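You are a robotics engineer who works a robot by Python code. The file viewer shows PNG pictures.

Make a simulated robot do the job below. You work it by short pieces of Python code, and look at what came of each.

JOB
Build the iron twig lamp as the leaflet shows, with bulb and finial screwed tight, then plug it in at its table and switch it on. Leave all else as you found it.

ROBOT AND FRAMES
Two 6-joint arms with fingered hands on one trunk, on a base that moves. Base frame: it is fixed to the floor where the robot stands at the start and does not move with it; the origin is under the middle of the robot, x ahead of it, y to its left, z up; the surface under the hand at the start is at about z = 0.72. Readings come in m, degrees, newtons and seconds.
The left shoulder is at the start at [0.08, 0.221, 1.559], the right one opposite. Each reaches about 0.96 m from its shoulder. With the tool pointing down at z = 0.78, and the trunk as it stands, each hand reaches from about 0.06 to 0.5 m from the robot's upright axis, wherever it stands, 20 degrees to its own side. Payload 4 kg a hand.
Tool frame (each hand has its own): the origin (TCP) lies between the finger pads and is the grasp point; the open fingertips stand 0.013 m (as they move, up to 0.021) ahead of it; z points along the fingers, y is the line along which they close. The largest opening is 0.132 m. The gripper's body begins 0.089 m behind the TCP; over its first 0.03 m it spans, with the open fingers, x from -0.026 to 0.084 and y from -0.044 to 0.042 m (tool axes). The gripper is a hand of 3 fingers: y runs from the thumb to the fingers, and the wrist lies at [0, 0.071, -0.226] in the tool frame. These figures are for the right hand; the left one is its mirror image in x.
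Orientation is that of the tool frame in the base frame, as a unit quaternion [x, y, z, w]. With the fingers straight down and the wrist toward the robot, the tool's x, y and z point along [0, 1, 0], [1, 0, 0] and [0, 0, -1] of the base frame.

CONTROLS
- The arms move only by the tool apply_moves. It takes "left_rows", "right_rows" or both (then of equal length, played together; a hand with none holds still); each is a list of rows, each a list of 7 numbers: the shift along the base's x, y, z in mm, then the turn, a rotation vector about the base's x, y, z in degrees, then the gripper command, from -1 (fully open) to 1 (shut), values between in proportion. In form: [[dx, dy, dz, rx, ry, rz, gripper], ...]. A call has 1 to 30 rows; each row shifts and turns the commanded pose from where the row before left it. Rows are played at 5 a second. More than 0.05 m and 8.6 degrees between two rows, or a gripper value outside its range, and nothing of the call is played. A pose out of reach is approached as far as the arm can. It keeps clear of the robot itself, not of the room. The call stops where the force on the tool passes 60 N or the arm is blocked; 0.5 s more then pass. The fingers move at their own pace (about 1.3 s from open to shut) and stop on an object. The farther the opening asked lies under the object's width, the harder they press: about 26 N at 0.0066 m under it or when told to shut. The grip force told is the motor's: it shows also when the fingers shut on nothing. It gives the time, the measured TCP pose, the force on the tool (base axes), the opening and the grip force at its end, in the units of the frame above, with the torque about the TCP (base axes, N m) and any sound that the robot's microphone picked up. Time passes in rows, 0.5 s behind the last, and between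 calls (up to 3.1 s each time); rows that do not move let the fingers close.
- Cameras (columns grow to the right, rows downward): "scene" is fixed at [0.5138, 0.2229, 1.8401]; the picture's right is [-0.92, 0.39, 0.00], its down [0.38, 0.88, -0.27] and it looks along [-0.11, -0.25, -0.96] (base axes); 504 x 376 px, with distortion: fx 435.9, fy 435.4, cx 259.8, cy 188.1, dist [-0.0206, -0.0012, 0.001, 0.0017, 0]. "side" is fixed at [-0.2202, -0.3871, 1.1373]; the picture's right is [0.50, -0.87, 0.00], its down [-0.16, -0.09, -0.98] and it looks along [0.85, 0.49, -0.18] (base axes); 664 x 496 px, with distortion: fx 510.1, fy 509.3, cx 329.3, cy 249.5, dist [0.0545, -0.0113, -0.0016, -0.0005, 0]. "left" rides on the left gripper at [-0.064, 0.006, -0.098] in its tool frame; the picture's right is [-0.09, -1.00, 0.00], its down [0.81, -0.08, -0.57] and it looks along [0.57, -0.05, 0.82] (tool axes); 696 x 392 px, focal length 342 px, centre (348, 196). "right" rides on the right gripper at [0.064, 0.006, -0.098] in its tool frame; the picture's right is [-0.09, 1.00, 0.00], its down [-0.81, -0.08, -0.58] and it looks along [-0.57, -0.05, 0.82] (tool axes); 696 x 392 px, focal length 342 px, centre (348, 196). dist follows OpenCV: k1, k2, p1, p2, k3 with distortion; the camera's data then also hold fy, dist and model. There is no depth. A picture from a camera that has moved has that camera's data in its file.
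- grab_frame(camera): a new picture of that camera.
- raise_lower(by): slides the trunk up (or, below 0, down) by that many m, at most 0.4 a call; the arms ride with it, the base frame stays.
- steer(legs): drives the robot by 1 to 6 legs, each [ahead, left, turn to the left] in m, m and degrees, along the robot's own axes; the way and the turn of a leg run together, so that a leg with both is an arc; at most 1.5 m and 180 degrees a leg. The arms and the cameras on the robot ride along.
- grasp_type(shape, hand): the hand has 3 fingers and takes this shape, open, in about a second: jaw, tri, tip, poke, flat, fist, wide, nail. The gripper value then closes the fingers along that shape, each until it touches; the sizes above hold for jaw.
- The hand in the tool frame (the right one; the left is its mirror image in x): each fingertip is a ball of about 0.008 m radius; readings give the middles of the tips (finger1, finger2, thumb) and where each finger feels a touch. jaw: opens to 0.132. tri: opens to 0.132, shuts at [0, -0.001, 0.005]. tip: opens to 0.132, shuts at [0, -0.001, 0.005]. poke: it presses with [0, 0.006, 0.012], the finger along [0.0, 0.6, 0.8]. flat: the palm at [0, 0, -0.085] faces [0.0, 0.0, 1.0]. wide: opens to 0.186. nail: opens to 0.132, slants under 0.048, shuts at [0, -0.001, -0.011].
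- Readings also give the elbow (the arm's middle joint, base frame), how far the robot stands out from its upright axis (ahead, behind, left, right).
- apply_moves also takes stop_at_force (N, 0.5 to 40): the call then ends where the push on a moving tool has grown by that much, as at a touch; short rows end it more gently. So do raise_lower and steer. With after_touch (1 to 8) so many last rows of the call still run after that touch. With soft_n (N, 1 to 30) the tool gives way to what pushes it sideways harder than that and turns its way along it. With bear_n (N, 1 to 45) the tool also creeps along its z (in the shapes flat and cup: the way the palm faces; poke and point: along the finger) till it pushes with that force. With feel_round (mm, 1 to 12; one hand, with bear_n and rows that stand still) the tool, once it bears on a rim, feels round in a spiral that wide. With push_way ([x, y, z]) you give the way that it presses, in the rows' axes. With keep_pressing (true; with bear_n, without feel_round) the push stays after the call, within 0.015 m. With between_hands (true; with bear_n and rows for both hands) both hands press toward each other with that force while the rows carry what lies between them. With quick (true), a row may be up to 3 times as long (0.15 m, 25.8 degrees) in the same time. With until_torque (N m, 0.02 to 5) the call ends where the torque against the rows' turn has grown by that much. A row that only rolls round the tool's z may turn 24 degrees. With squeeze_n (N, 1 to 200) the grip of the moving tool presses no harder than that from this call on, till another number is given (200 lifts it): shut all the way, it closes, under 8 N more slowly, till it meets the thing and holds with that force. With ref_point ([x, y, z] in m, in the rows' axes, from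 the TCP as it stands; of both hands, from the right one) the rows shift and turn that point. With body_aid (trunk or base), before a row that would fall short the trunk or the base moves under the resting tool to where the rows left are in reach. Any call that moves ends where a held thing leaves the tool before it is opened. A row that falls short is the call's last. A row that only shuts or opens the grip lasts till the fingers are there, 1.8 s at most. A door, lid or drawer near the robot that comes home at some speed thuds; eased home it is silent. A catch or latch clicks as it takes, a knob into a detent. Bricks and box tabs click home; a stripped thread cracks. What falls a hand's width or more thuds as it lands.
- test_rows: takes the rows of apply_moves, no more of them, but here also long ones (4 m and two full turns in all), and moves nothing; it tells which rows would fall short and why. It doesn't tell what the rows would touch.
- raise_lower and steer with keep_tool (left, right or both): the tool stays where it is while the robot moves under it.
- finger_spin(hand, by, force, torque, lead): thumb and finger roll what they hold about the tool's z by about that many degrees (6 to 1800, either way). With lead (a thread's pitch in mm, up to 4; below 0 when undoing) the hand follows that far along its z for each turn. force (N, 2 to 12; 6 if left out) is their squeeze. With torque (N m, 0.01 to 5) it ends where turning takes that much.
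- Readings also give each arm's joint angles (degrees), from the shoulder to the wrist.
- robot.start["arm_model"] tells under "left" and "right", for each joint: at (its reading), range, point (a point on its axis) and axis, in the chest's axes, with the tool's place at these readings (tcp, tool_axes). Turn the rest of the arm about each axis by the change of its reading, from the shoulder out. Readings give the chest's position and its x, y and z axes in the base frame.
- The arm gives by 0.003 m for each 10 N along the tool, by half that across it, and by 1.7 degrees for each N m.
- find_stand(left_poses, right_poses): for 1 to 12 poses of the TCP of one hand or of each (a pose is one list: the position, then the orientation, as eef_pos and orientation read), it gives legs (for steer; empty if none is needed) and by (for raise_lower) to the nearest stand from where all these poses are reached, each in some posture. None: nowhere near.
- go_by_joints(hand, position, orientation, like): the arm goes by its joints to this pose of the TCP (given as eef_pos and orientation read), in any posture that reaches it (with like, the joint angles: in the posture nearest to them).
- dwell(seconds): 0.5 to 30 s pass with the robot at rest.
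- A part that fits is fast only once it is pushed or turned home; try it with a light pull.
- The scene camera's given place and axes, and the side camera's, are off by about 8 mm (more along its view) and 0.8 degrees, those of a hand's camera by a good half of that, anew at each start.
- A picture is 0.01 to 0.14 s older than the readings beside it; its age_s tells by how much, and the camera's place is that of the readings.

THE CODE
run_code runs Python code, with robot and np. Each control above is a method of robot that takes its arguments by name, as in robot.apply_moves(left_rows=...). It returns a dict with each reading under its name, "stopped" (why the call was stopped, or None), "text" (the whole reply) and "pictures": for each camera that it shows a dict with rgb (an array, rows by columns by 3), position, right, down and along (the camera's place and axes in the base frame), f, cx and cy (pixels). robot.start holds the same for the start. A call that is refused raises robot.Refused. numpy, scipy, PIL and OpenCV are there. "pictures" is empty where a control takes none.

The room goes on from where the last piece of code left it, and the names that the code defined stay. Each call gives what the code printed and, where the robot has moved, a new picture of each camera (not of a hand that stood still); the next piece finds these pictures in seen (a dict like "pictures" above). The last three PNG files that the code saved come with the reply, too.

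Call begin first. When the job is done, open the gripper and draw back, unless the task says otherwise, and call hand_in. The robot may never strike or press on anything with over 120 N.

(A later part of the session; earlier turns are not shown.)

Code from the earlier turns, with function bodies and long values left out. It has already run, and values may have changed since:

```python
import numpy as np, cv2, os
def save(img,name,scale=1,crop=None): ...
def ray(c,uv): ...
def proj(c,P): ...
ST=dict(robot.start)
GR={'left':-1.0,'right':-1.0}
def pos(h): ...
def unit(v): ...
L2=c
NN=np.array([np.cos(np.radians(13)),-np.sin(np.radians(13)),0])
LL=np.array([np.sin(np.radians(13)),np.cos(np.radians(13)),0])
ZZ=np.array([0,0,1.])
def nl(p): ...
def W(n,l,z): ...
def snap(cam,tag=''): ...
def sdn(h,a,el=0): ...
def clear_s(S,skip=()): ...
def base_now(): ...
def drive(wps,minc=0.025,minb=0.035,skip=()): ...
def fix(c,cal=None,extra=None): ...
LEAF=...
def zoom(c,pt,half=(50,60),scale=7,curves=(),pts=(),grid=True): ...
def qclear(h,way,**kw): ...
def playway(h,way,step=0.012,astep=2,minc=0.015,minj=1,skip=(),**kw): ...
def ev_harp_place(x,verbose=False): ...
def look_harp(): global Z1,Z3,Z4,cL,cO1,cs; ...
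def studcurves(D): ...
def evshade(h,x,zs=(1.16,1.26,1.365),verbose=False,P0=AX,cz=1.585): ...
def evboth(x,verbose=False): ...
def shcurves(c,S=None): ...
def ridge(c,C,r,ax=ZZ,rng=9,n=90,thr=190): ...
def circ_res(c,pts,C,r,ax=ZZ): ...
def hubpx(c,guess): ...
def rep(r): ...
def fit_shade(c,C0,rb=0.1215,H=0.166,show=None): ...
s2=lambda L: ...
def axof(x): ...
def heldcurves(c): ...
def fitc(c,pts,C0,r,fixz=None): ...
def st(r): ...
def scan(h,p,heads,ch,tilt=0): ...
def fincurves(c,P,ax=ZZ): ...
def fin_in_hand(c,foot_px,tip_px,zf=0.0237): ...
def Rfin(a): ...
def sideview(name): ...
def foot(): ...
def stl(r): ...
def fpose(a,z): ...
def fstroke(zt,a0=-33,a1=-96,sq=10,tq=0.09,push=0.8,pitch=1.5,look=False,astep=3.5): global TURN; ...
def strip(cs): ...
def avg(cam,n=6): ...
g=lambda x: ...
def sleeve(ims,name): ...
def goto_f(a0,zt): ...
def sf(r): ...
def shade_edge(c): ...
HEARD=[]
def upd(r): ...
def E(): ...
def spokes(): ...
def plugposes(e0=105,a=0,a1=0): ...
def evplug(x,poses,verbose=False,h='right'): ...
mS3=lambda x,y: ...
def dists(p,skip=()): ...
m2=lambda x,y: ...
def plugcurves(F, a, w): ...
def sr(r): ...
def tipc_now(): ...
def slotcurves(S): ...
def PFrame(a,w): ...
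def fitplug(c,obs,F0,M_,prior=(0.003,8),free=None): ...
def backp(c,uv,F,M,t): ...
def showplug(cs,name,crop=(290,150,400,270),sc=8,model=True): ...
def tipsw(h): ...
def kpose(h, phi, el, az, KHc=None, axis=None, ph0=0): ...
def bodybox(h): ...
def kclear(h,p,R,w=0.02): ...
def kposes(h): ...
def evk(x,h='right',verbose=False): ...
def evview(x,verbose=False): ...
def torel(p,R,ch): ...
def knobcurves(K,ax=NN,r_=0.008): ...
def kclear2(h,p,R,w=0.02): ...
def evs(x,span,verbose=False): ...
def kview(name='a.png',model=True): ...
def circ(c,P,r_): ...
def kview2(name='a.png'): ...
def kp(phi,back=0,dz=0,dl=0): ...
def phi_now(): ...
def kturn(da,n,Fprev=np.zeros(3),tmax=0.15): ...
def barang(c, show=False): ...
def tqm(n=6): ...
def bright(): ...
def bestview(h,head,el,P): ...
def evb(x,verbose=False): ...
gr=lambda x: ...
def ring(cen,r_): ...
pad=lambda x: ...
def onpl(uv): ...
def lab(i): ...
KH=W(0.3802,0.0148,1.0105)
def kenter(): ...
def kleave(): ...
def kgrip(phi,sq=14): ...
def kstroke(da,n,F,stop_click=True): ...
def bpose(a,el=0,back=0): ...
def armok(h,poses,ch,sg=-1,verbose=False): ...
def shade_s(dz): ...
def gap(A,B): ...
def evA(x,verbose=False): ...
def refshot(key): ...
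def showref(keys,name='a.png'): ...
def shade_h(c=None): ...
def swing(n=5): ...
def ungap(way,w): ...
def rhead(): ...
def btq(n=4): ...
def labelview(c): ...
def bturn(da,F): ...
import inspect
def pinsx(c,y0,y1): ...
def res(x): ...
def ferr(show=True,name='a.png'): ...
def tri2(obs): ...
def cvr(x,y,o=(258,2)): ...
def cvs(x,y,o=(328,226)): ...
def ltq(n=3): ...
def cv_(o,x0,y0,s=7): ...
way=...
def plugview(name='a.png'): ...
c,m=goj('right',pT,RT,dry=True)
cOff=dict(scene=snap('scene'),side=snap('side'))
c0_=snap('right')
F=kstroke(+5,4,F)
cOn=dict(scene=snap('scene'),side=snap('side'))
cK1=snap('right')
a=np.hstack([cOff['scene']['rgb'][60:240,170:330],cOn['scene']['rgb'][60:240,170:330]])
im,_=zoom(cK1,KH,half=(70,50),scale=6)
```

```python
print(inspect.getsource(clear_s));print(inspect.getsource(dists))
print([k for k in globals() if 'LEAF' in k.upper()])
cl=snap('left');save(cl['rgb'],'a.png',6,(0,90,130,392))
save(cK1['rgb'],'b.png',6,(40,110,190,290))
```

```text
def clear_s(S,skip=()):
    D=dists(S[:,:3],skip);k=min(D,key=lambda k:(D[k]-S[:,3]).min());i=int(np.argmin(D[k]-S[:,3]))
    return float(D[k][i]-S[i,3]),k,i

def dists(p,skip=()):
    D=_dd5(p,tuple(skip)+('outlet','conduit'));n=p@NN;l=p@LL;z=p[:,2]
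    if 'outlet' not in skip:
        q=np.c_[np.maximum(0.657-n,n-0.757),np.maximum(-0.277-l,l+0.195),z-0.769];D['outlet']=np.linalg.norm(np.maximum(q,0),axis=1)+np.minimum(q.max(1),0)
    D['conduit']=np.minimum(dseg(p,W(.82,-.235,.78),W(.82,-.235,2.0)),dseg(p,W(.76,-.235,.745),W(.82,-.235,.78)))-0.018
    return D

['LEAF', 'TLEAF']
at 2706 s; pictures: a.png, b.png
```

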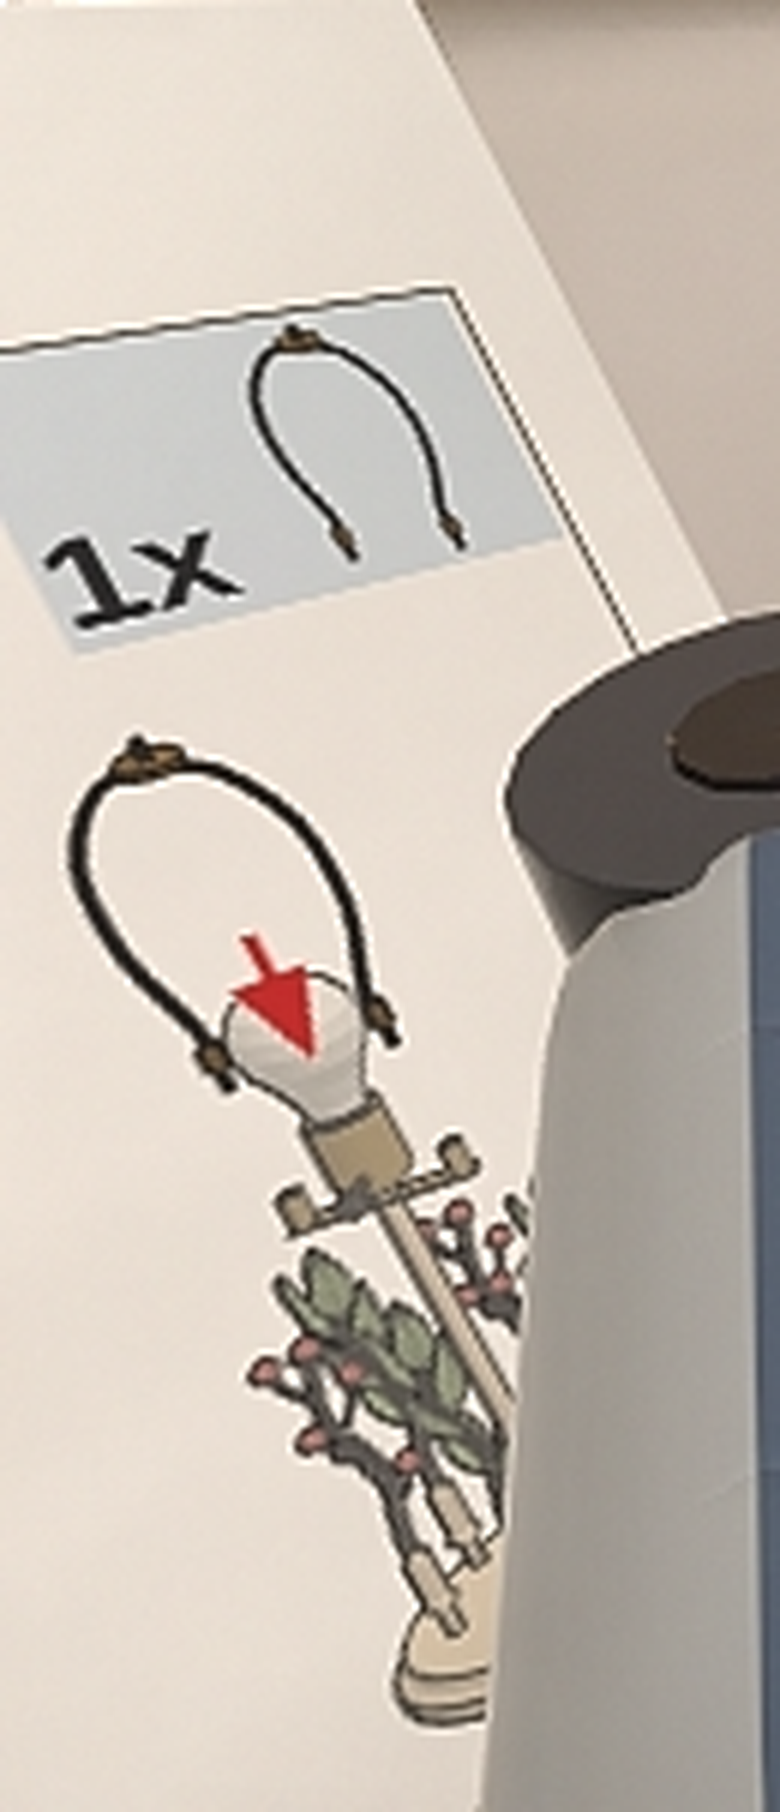

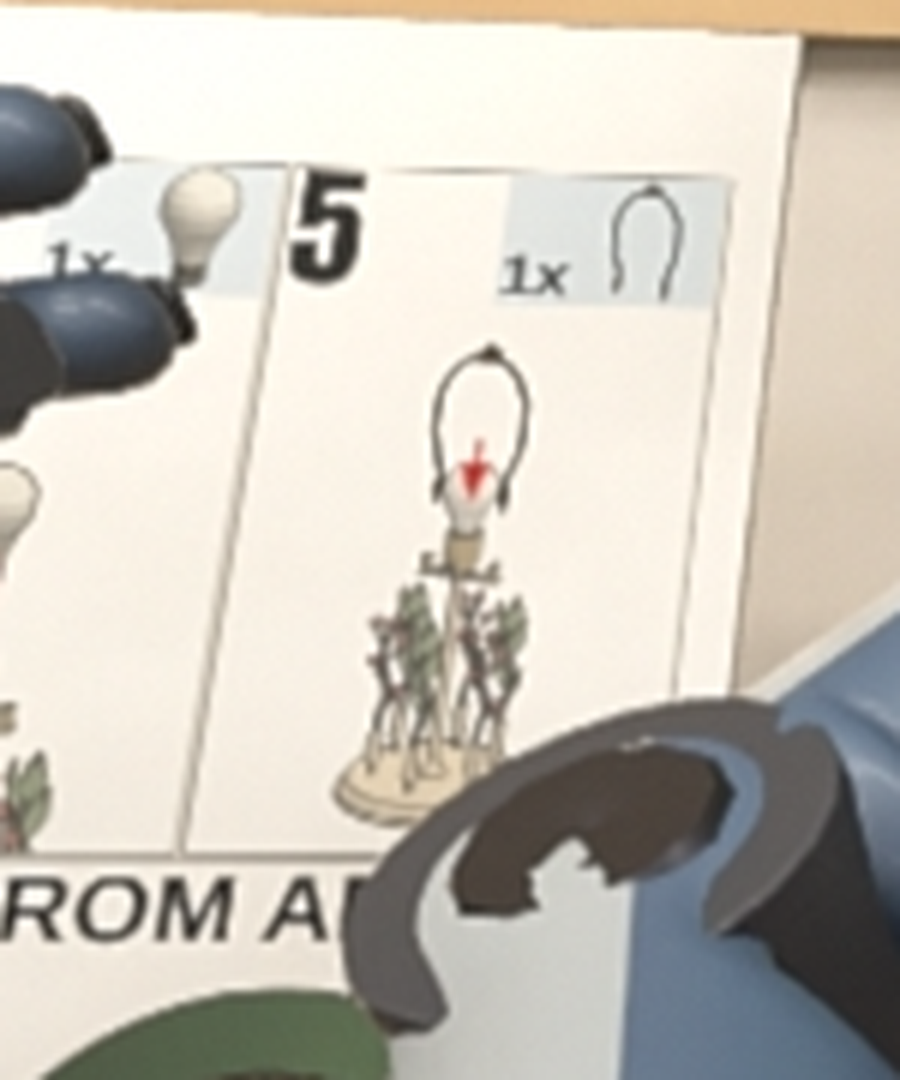

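```python
print(np.round([nl(p) for p in LEAF],4))
def rect_leaf(c,ctr,half=(0.025,0.055),res=0.0001):
    P=np.array(LEAF)[:4];n_=np.linalg.svd(P-P.mean(0))[2][2];n_=n_*np.sign(-n_@NN)
    u=unit(np.cross(ZZ,n_));v=np.cross(n_,u)
    xs=np.arange(-half[0],half[0],res);ys=np.arange(half[1],-half[1],-res);X,Y=np.meshgrid(xs,ys)
    Q=ctr+X[...,None]*u+Y[...,None]*v
    uv=proj(fix(c),Q.reshape(-1,3)).reshape(*X.shape,2).astype(np.float32)
    return cv2.remap(np.ascontiguousarray(c['rgb']),uv[...,0],uv[...,1],cv2.INTER_CUBIC),n_,u,v
P_=np.array(LEAF)[:4];n_=np.linalg.svd(P_-P_.mean(0))[2][2]
def on_leaf(c,uv):
    cf=fix(c);d=ray(cf,uv);d=d[1] if isinstance(d,tuple) else d;o=np.array(cf['position']);return o+d*((P_.mean(0)-o)@n_)/(d@n_)
C5=on_leaf(cl,(57,90+1120/6));print(nl(C5),nl(on_leaf(cK1,(40+465/6,110+535/6))),np.linalg.norm(C5-cl['position']))
im,nL,uL,vL=rect_leaf(cl,C5);print(nl(nL),nl(uL),nl(vL))
im2=rect_leaf(L2,on_leaf(L2,(628/2.4,500/2.4)))[0]
save(np.hstack([im,im2]),'a.png',1.3)
```

```text
[[0.421  0.177  0.722 ]
 [0.4249 0.1768 0.7289]
 [0.4288 0.1767 0.7358]
 ...
 [0.5633 0.52   0.9118]
 [0.5611 0.52   0.9194]
 [0.559  0.52   0.927 ]]
[0.5771 0.1987 0.8615] [ 0.0469 -0.0096  1.0496] 0.30879233612978924
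[-0.2999  0.9349  0.1901] [-0.9522 -0.3054  0.    ] [ 0.0581 -0.181   0.9818]
at 2706 s; pictures: a.png
```

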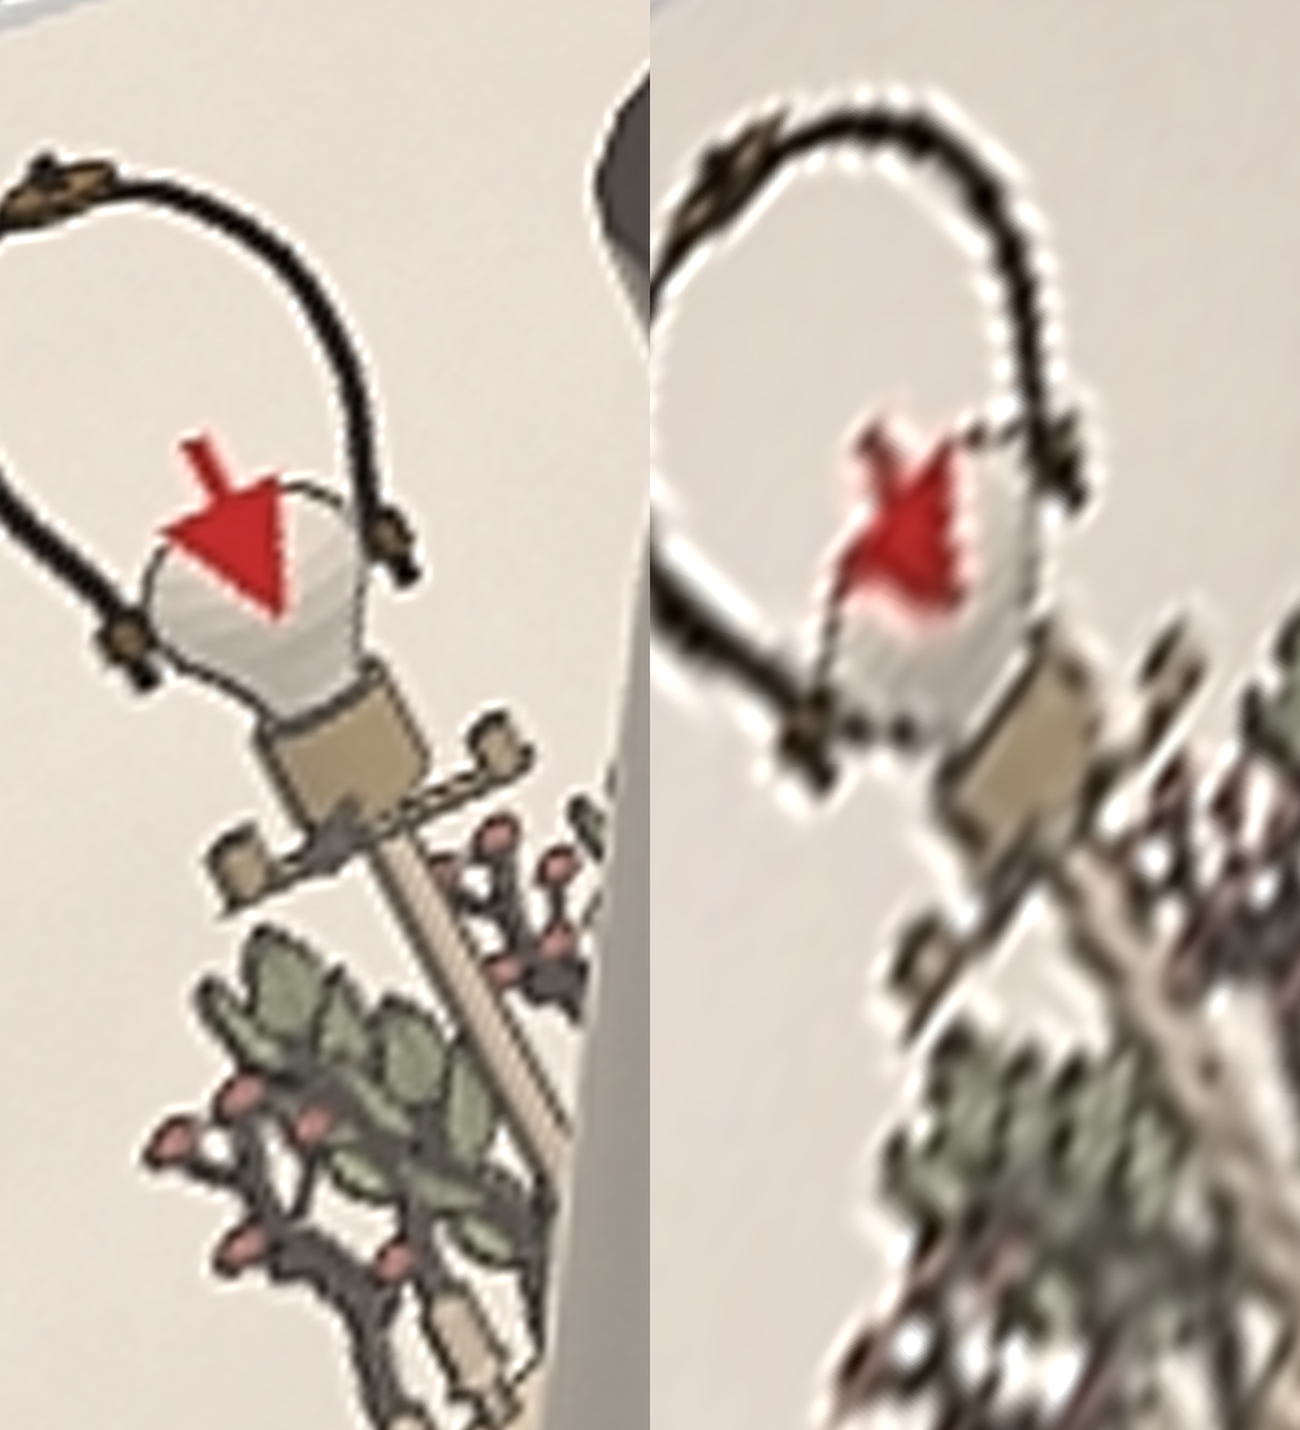

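```python
Pall=np.array(LEAF);p0=Pall[0];v0=unit(Pall[2]-Pall[0]);n0_=unit(np.cross(LL,v0))
for it in range(4):
    m=np.abs((Pall-p0)@n0_)<(0.012 if it<2 else 0.004);Pm=Pall[m];p0=Pm.mean(0);n0_=np.linalg.svd(Pm-p0,full_matrices=False)[2][2]
n0_*=np.sign(-n0_@NN);print(m.sum(),len(Pall),nl(n0_))
uL=unit(np.cross(ZZ,n0_));vL=np.cross(n0_,uL);print(nl(uL),nl(vL))
def on_leaf(c,uv):
    cf=fix(c);d=ray(cf,uv);d=d[1] if isinstance(d,tuple) else d;o=np.array(cf['position']);return o+d*((p0-o)@n0_)/(d@n0_)
def rect_leaf(c,ctr,half=(0.022,0.05),res=0.0001):
    xs=np.arange(-half[0],half[0],res);ys=np.arange(half[1],-half[1],-res);X,Y=np.meshgrid(xs,ys)
    Q=ctr+X[...,None]*uL+Y[...,None]*vL
    uv=proj(fix(c),Q.reshape(-1,3)).reshape(*X.shape,2).astype(np.float32)
    return cv2.remap(np.ascontiguousarray(c['rgb']),uv[...,0],uv[...,1],cv2.INTER_CUBIC)
C5=on_leaf(cl,(57,90+1120/6));print(nl(C5),nl(on_leaf(cK1,(40+465/6,110+535/6))),np.linalg.norm(C5-cl['position']))
save(np.hstack([rect_leaf(cl,C5-0.008*vL),rect_leaf(L2,on_leaf(L2,(628/2.4,500/2.4))-0.008*vL)]),'a.png',1.4)
```

```text
2106 4437 [-0.8706  0.035   0.4907]
[-0.0402 -0.9992  0.    ] [ 0.4903 -0.0197  0.8713]
[0.5212 0.2239 0.8964] [0.5205 0.2236 0.8952] 0.23827091469524306
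at 2706 s; pictures: a.png
```

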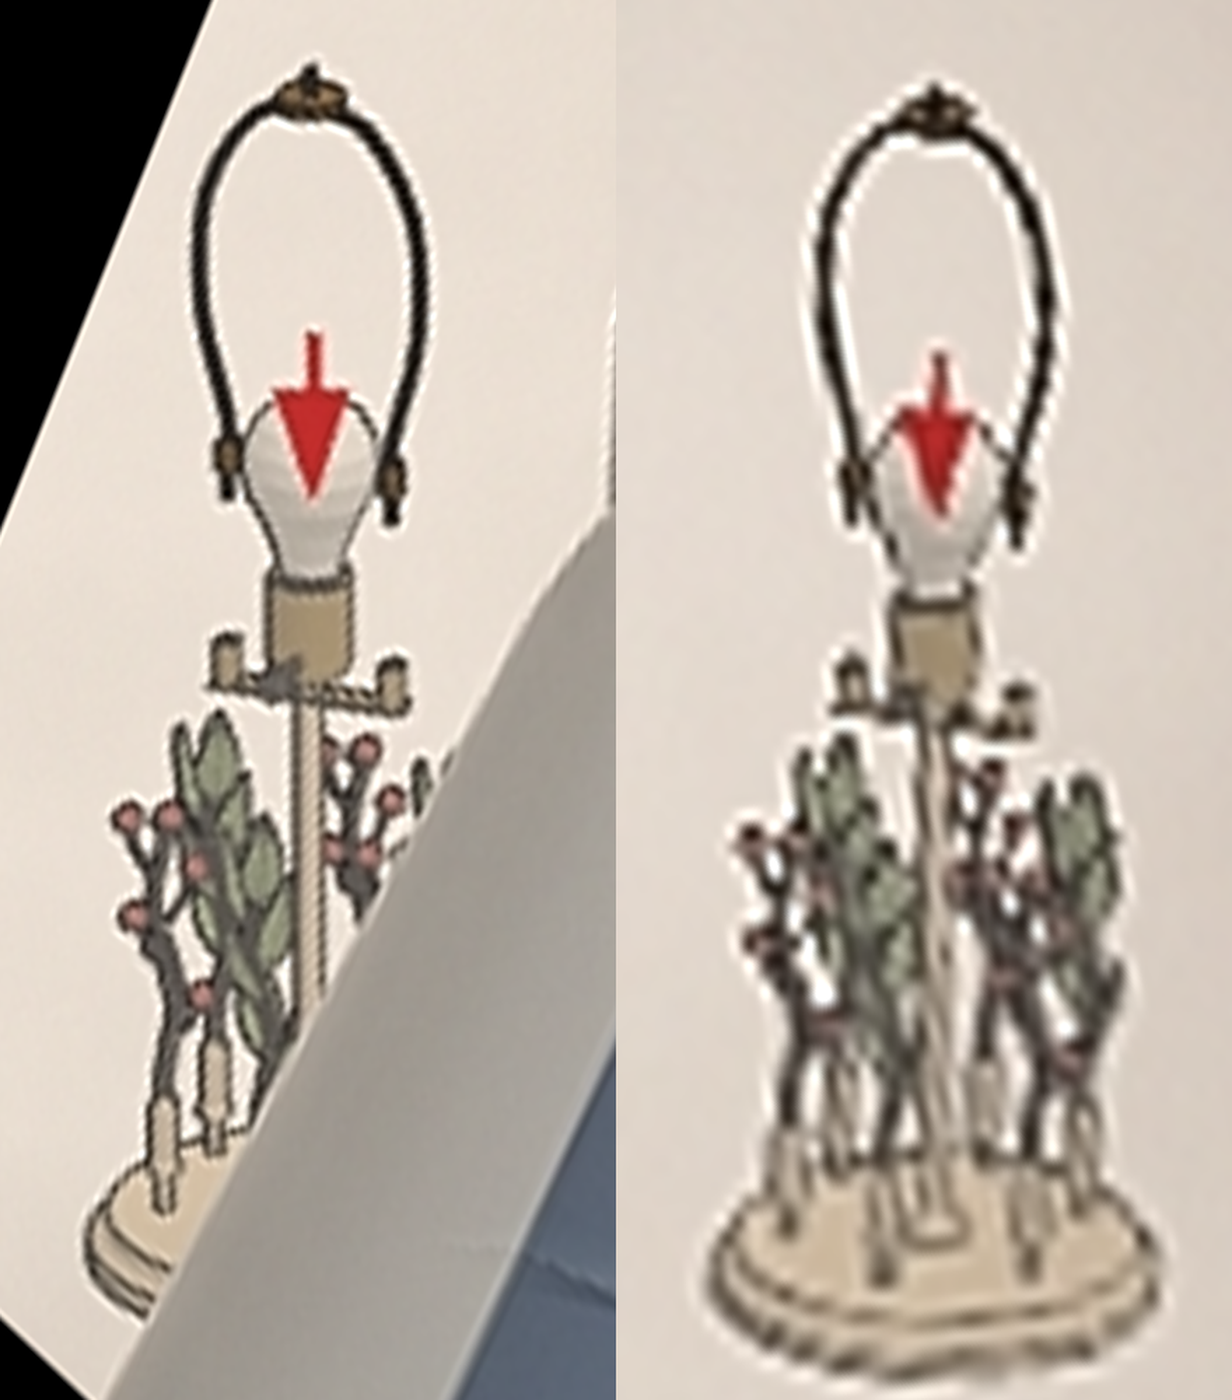

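```python
import linecache
src={i:''.join(linecache.getlines('code%d'%i)) for i in range(1,440)}
for i in (67,105,133,195):
    print('-----',i);print(src[i][:900])
```

```text
----- 67

z0=pos('right')[2]
for i in range(5):
    r=rel('right',(0,0,1.2),1,still=3,quiet=True);F=r['right_mean force'];print('up %.1f'%((pos('right')[2]-z0)*1000),F,[k for k in r if 'sound' in k or 'hear' in k])
    if F[2]<-2.5: break
both(5)

----- 105

go('right',[(po+[0,0,0.005]-0.05*NN,Ro),(W(0.17,-0.12,0.84),sdn('right',10,0)),(W(0.24,-0.30,1.03),sdn('right',-5,10))],minc=0.012,step=0.025,astep=5)
rel('left',(0,0,0),1,g=gv(0.02),still=2,quiet=True)
rel('left',(0,0,0),1,g=gv(0.06),still=3)
r=mv('left',P-0.012*yh+[0,0,0.003],R,step=0.004,stop_at_force=4)
cl=snap('left')

----- 133

HELD['right']=None
R=ori('right');P=pos('right')
rel('right',(0,0,0),1,g=gv(0.026),still=3)
r=mv('right',P+0.03*NN+[0,0,0.002],R,step=0.004,stop_at_force=4)
if not r['stopped']: r=mv('right',P+0.075*NN+[0,0,0.02],R,step=0.008,stop_at_force=4)
OBS['lamp']=[5,1,3,0]

----- 195
import inspect
for f in [upd,pos,ori,gv,play,mv,rel,go,playway,goj,qclear,pathclear,rot_about,upright_rv,sink,pulltest,gstate,spin,sdn,dn,snap,T,zoom,save,drive,drive_check,base_now]:
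    try:
        print(inspect.getsource(f))
    except Exception as e: print(f,e)
at 2706 s; pictures: none, as the robot has not moved
```

```python
n0,l0,h0=base_now()
drive([(n0-0.13,l0,h0,0)],minc=0.02)
way=[(W(0.20,0.33,1.02),sdn('left',-45,-10))]
c,m,_=qclear('left',way);print(c,m)
if c>0.06 and m>2: playway('left',way,step=0.02,astep=4)
r=upd(robot.apply_moves(left_rows=[[0,0,0,0,0,0,-1]]*4,right_rows=[[0,0,0,0,0,0,-1]]*4));GR['left']=GR['right']=-1
upd(robot.dwell(seconds=5))
print(nl(pos('left')),nl(pos('right')),ST['left_width'],ST['right_width'],HEARD[-3:])
cE=snap('side');cS=snap('scene');print(shade_edge(cE),shade_h(cE),bright())
first=robot.start['pictures']
save(np.hstack([first['scene']['rgb'],cS['rgb']]),'a.png',1.8)
save(np.hstack([first['side']['rgb'],cE['rgb']]),'b.png',1.4)
```

```text
drive [-0.4276  0.3342 -2.2     0.    ] base 0.007 [('0.081', 'lshade', 17), ('0.069', 'lshade', 32), ('0.154', 'rear', 3)]
Traceback (most recent call last):
  File "code433", line 2, in <module>
    drive([(n0-0.13,l0,h0,0)],minc=0.02)
    ~~~~~^^^^^^^^^^^^^^^^^^^^^^^^^^^^^^^
  File "code33", line 29, in drive
    if c<minc or b<minb: raise RuntimeError('drive refused %.3f %.3f'%(c,b))
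                         ^^^^^^^^^^^^^^^^^^^^^^^^^^^^^^^^^^^^^^^^^^^^^^^^^^^
RuntimeError: drive refused 0.069 0.007
at 2706 s; pictures: none, as the robot has not moved
```

```python
n0,l0,h0=base_now()
drive([(n0-0.06,l0,h0,0)],minc=0.02,minb=0.05)
way=[(W(0.22,0.33,1.03),sdn('left',-45,-10))]
c,m,_=qclear('left',way);print(c,m)
if c>0.06 and m>2: playway('left',way,step=0.02,astep=4)
way=[(W(0.15,-0.06,1.0),sdn('right',-14,-10))]
c,m,_=qclear('right',way);print(c,m)
if c>0.06 and m>2: playway('right',way,step=0.015,astep=3)
print(nl(pos('left')),nl(pos('right')),HEARD[-3:])
```

```text
drive [-0.3576  0.3342 -2.2     0.    ] base 0.077 [('0.080', 'lshade', 17), ('0.067', 'lshade', 32), ('0.215', 'rear', 3)]
base [-0.36  0.34 -2.3 ] chest z 1.2816
-> [0.22 0.33 1.03] q [ -0.   2.   0. 108.  95. -81.  13.] jm 22 jump 5 | body 0.133 ('partsboard', 11) | fing 0.099 ('lshade', 17)
0.10263954078277593 21.552484177873723
-> [0.22 0.33 1.03] q [ -0.   2.   0. 108.  95. -81.  13.] jm 22 jump 5 | body 0.133 ('partsboard', 11) | fing 0.099 ('lshade', 17)
  clear 0.103 jm 22
left pos [0.2879 0.2742 1.0324] F [0.4, -0.4, -0.2] T [0.01, 0.01, -0.01] w 0.0495 gf 0.1 q [-0.3, 1.5, 0.0, 109.1, 94.9, -80.7, 13.0] stopped: None
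-> [ 0.15 -0.06  1.  ] q [ 40. -15.   0. 120.  92. -67.   6.] jm 12 jump 3 | body 0.203 ('lshade', 1) | fing 0.107 ('lshade', 32)
0.11135757682624853 11.847985692823357
-> [ 0.15 -0.06  1.  ] q [ 40. -15.   0. 120.  92. -67.   6.] jm 12 jump 3 | body 0.203 ('lshade', 1) | fing 0.107 ('lshade', 32)
  clear 0.111 jm 12
right pos [ 0.1319 -0.0918  0.9983] F [-0.5, 0.5, 0.4] T [0.01, 0.02, -0.04] w 0.029 gf 0.1 q [40.6, -15.6, 0.0, 120.4, 92.2, -68.0, 6.5] stopped: None
[0.2189 0.3317 1.0323] [ 0.1492 -0.0598  0.9983] [(2530.4, 'snap'), (2605.7, 'snap'), (2682.0, 'click')]
at 2712 s; pictures: scene, right, left, side
```

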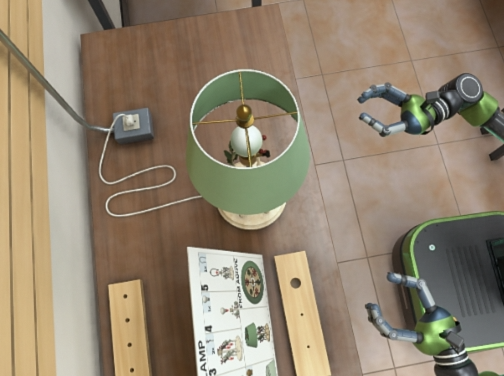

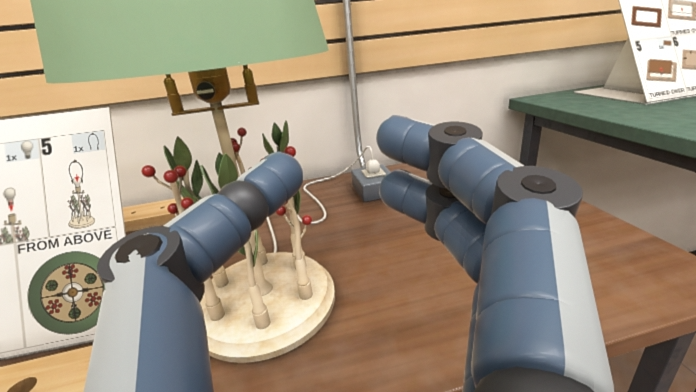

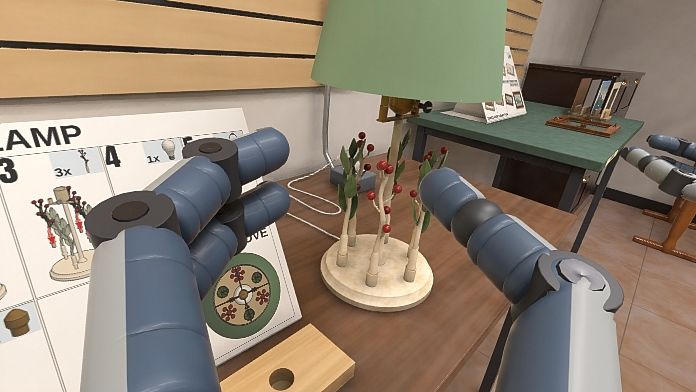

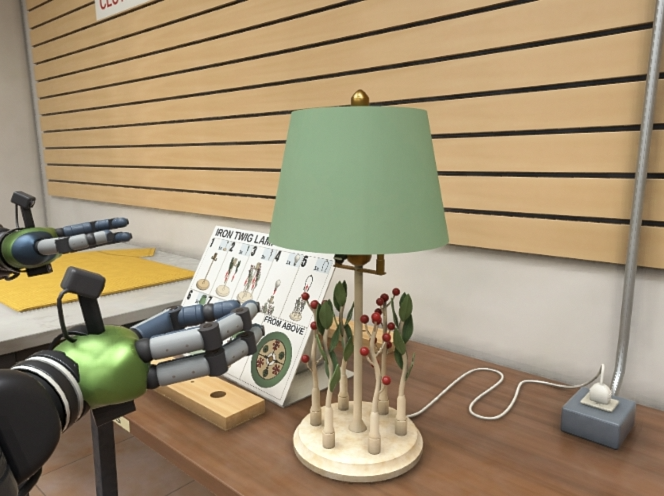

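```python
r=upd(robot.apply_moves(left_rows=[[0,0,0,0,0,0,-1]]*4,right_rows=[[0,0,0,0,0,0,-1]]*4));GR['left']=GR['right']=-1
upd(robot.dwell(seconds=10))
print(ST['left_width'],ST['right_width'],HEARD[-3:])
cE=snap('side');cS=snap('scene');print(shade_edge(cE),shade_h(cE),bright())
first=robot.start['pictures']
save(np.hstack([first['scene']['rgb'],cS['rgb']]),'a.png',1.8)
save(np.hstack([first['side']['rgb'],cE['rgb']]),'b.png',1.4)
```

```text
0.1306 0.1319 [(2530.4, 'snap'), (2605.7, 'snap'), (2682.0, 'click')]
252.74137931034483 (108, 252, 144) 148.2125
at 2724 s; pictures: scene, right, left, side, a.png, b.png
```

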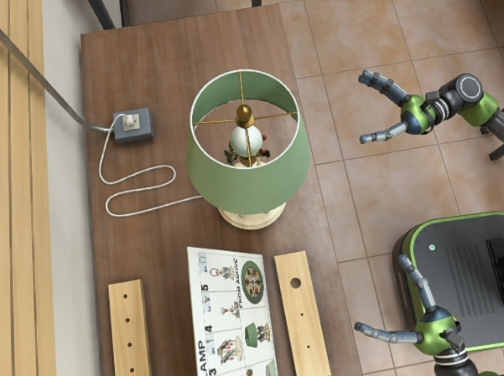

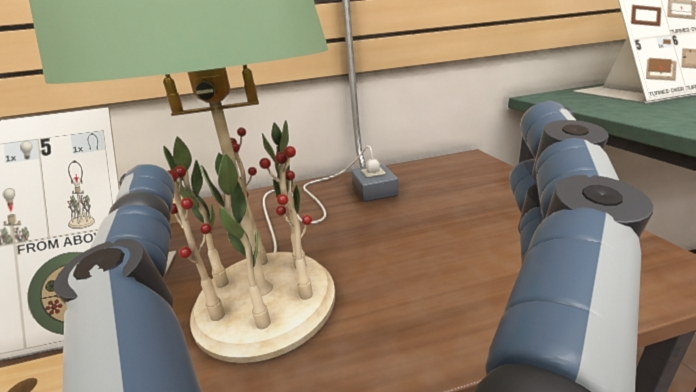

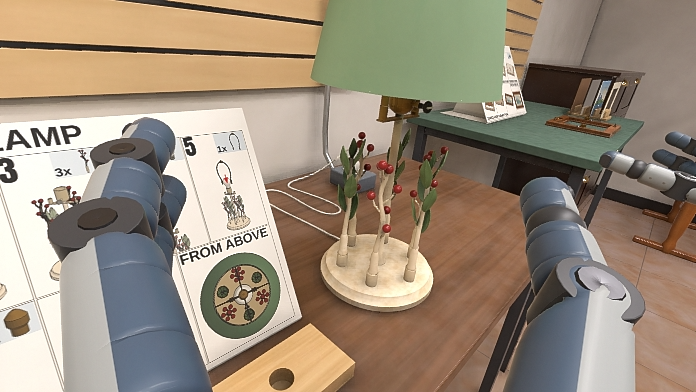

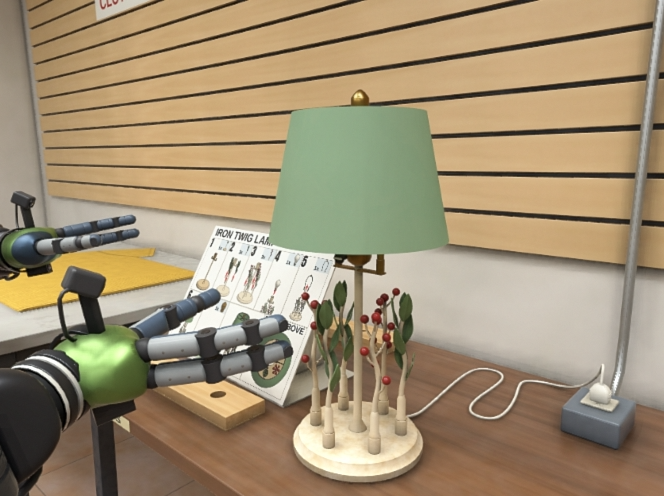

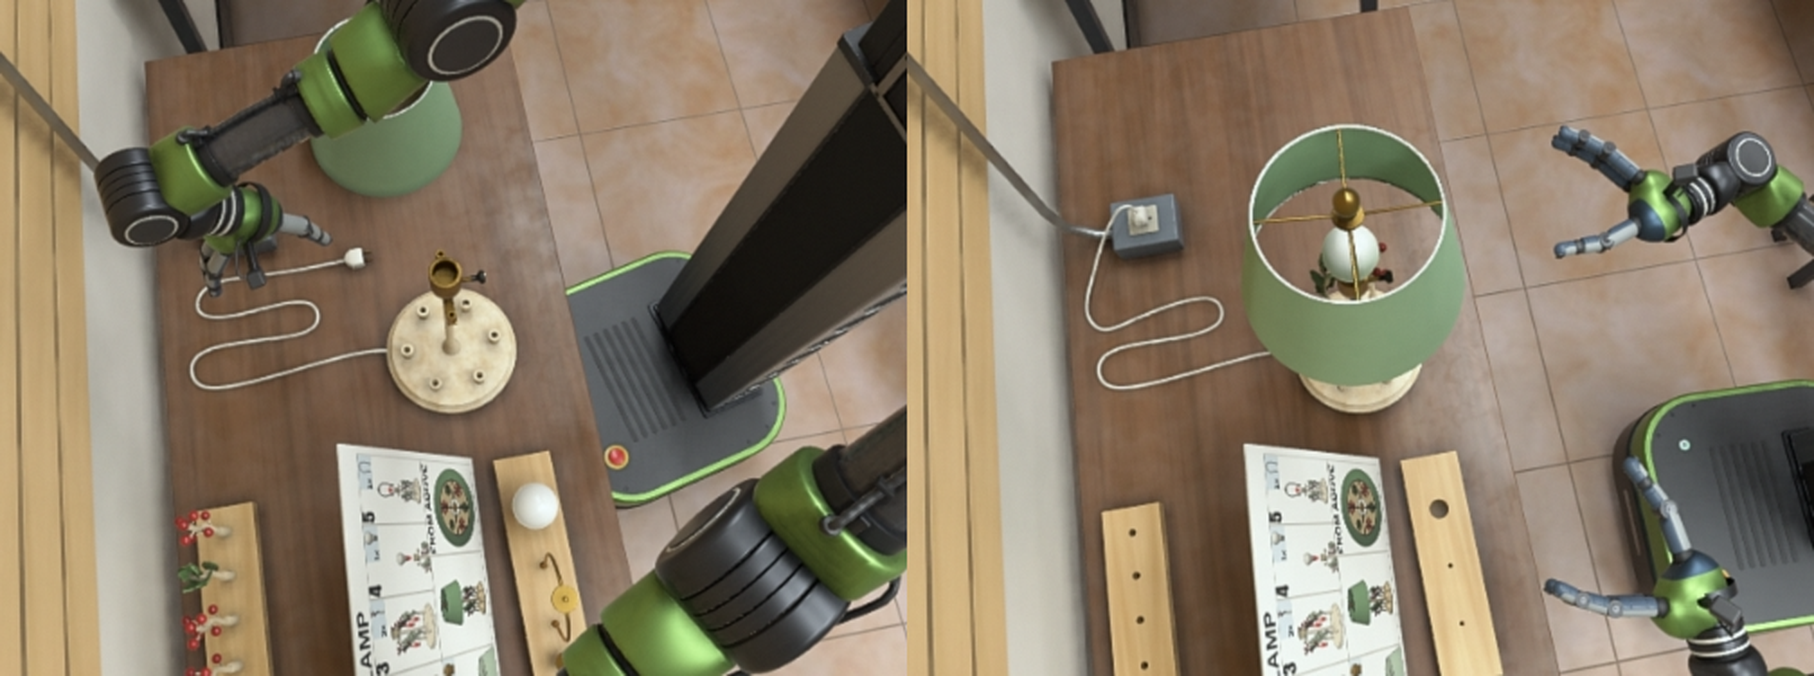

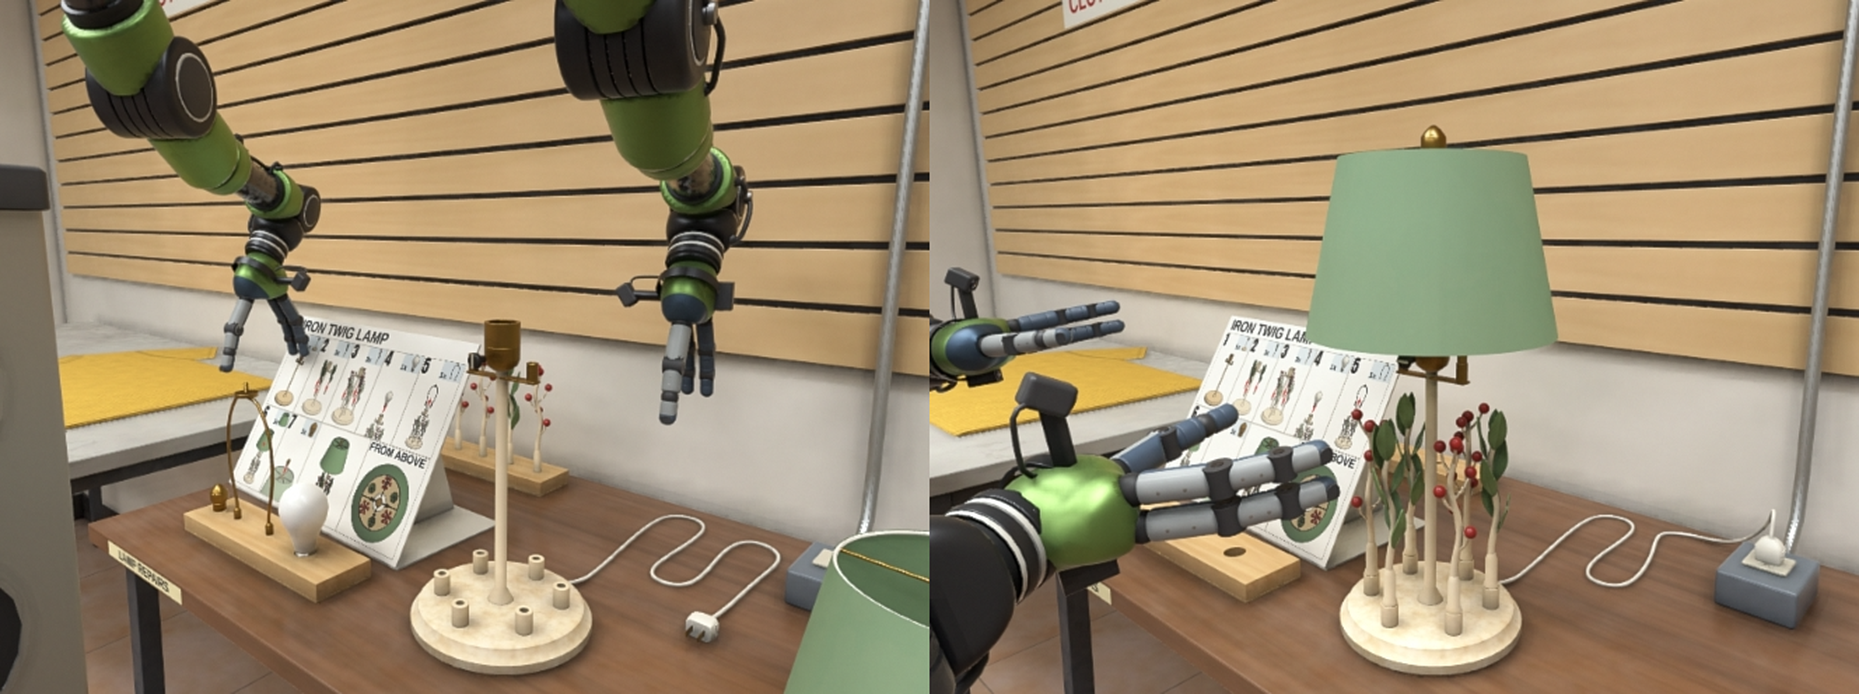

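Request:
hand_in()

```text
Handed in.
```

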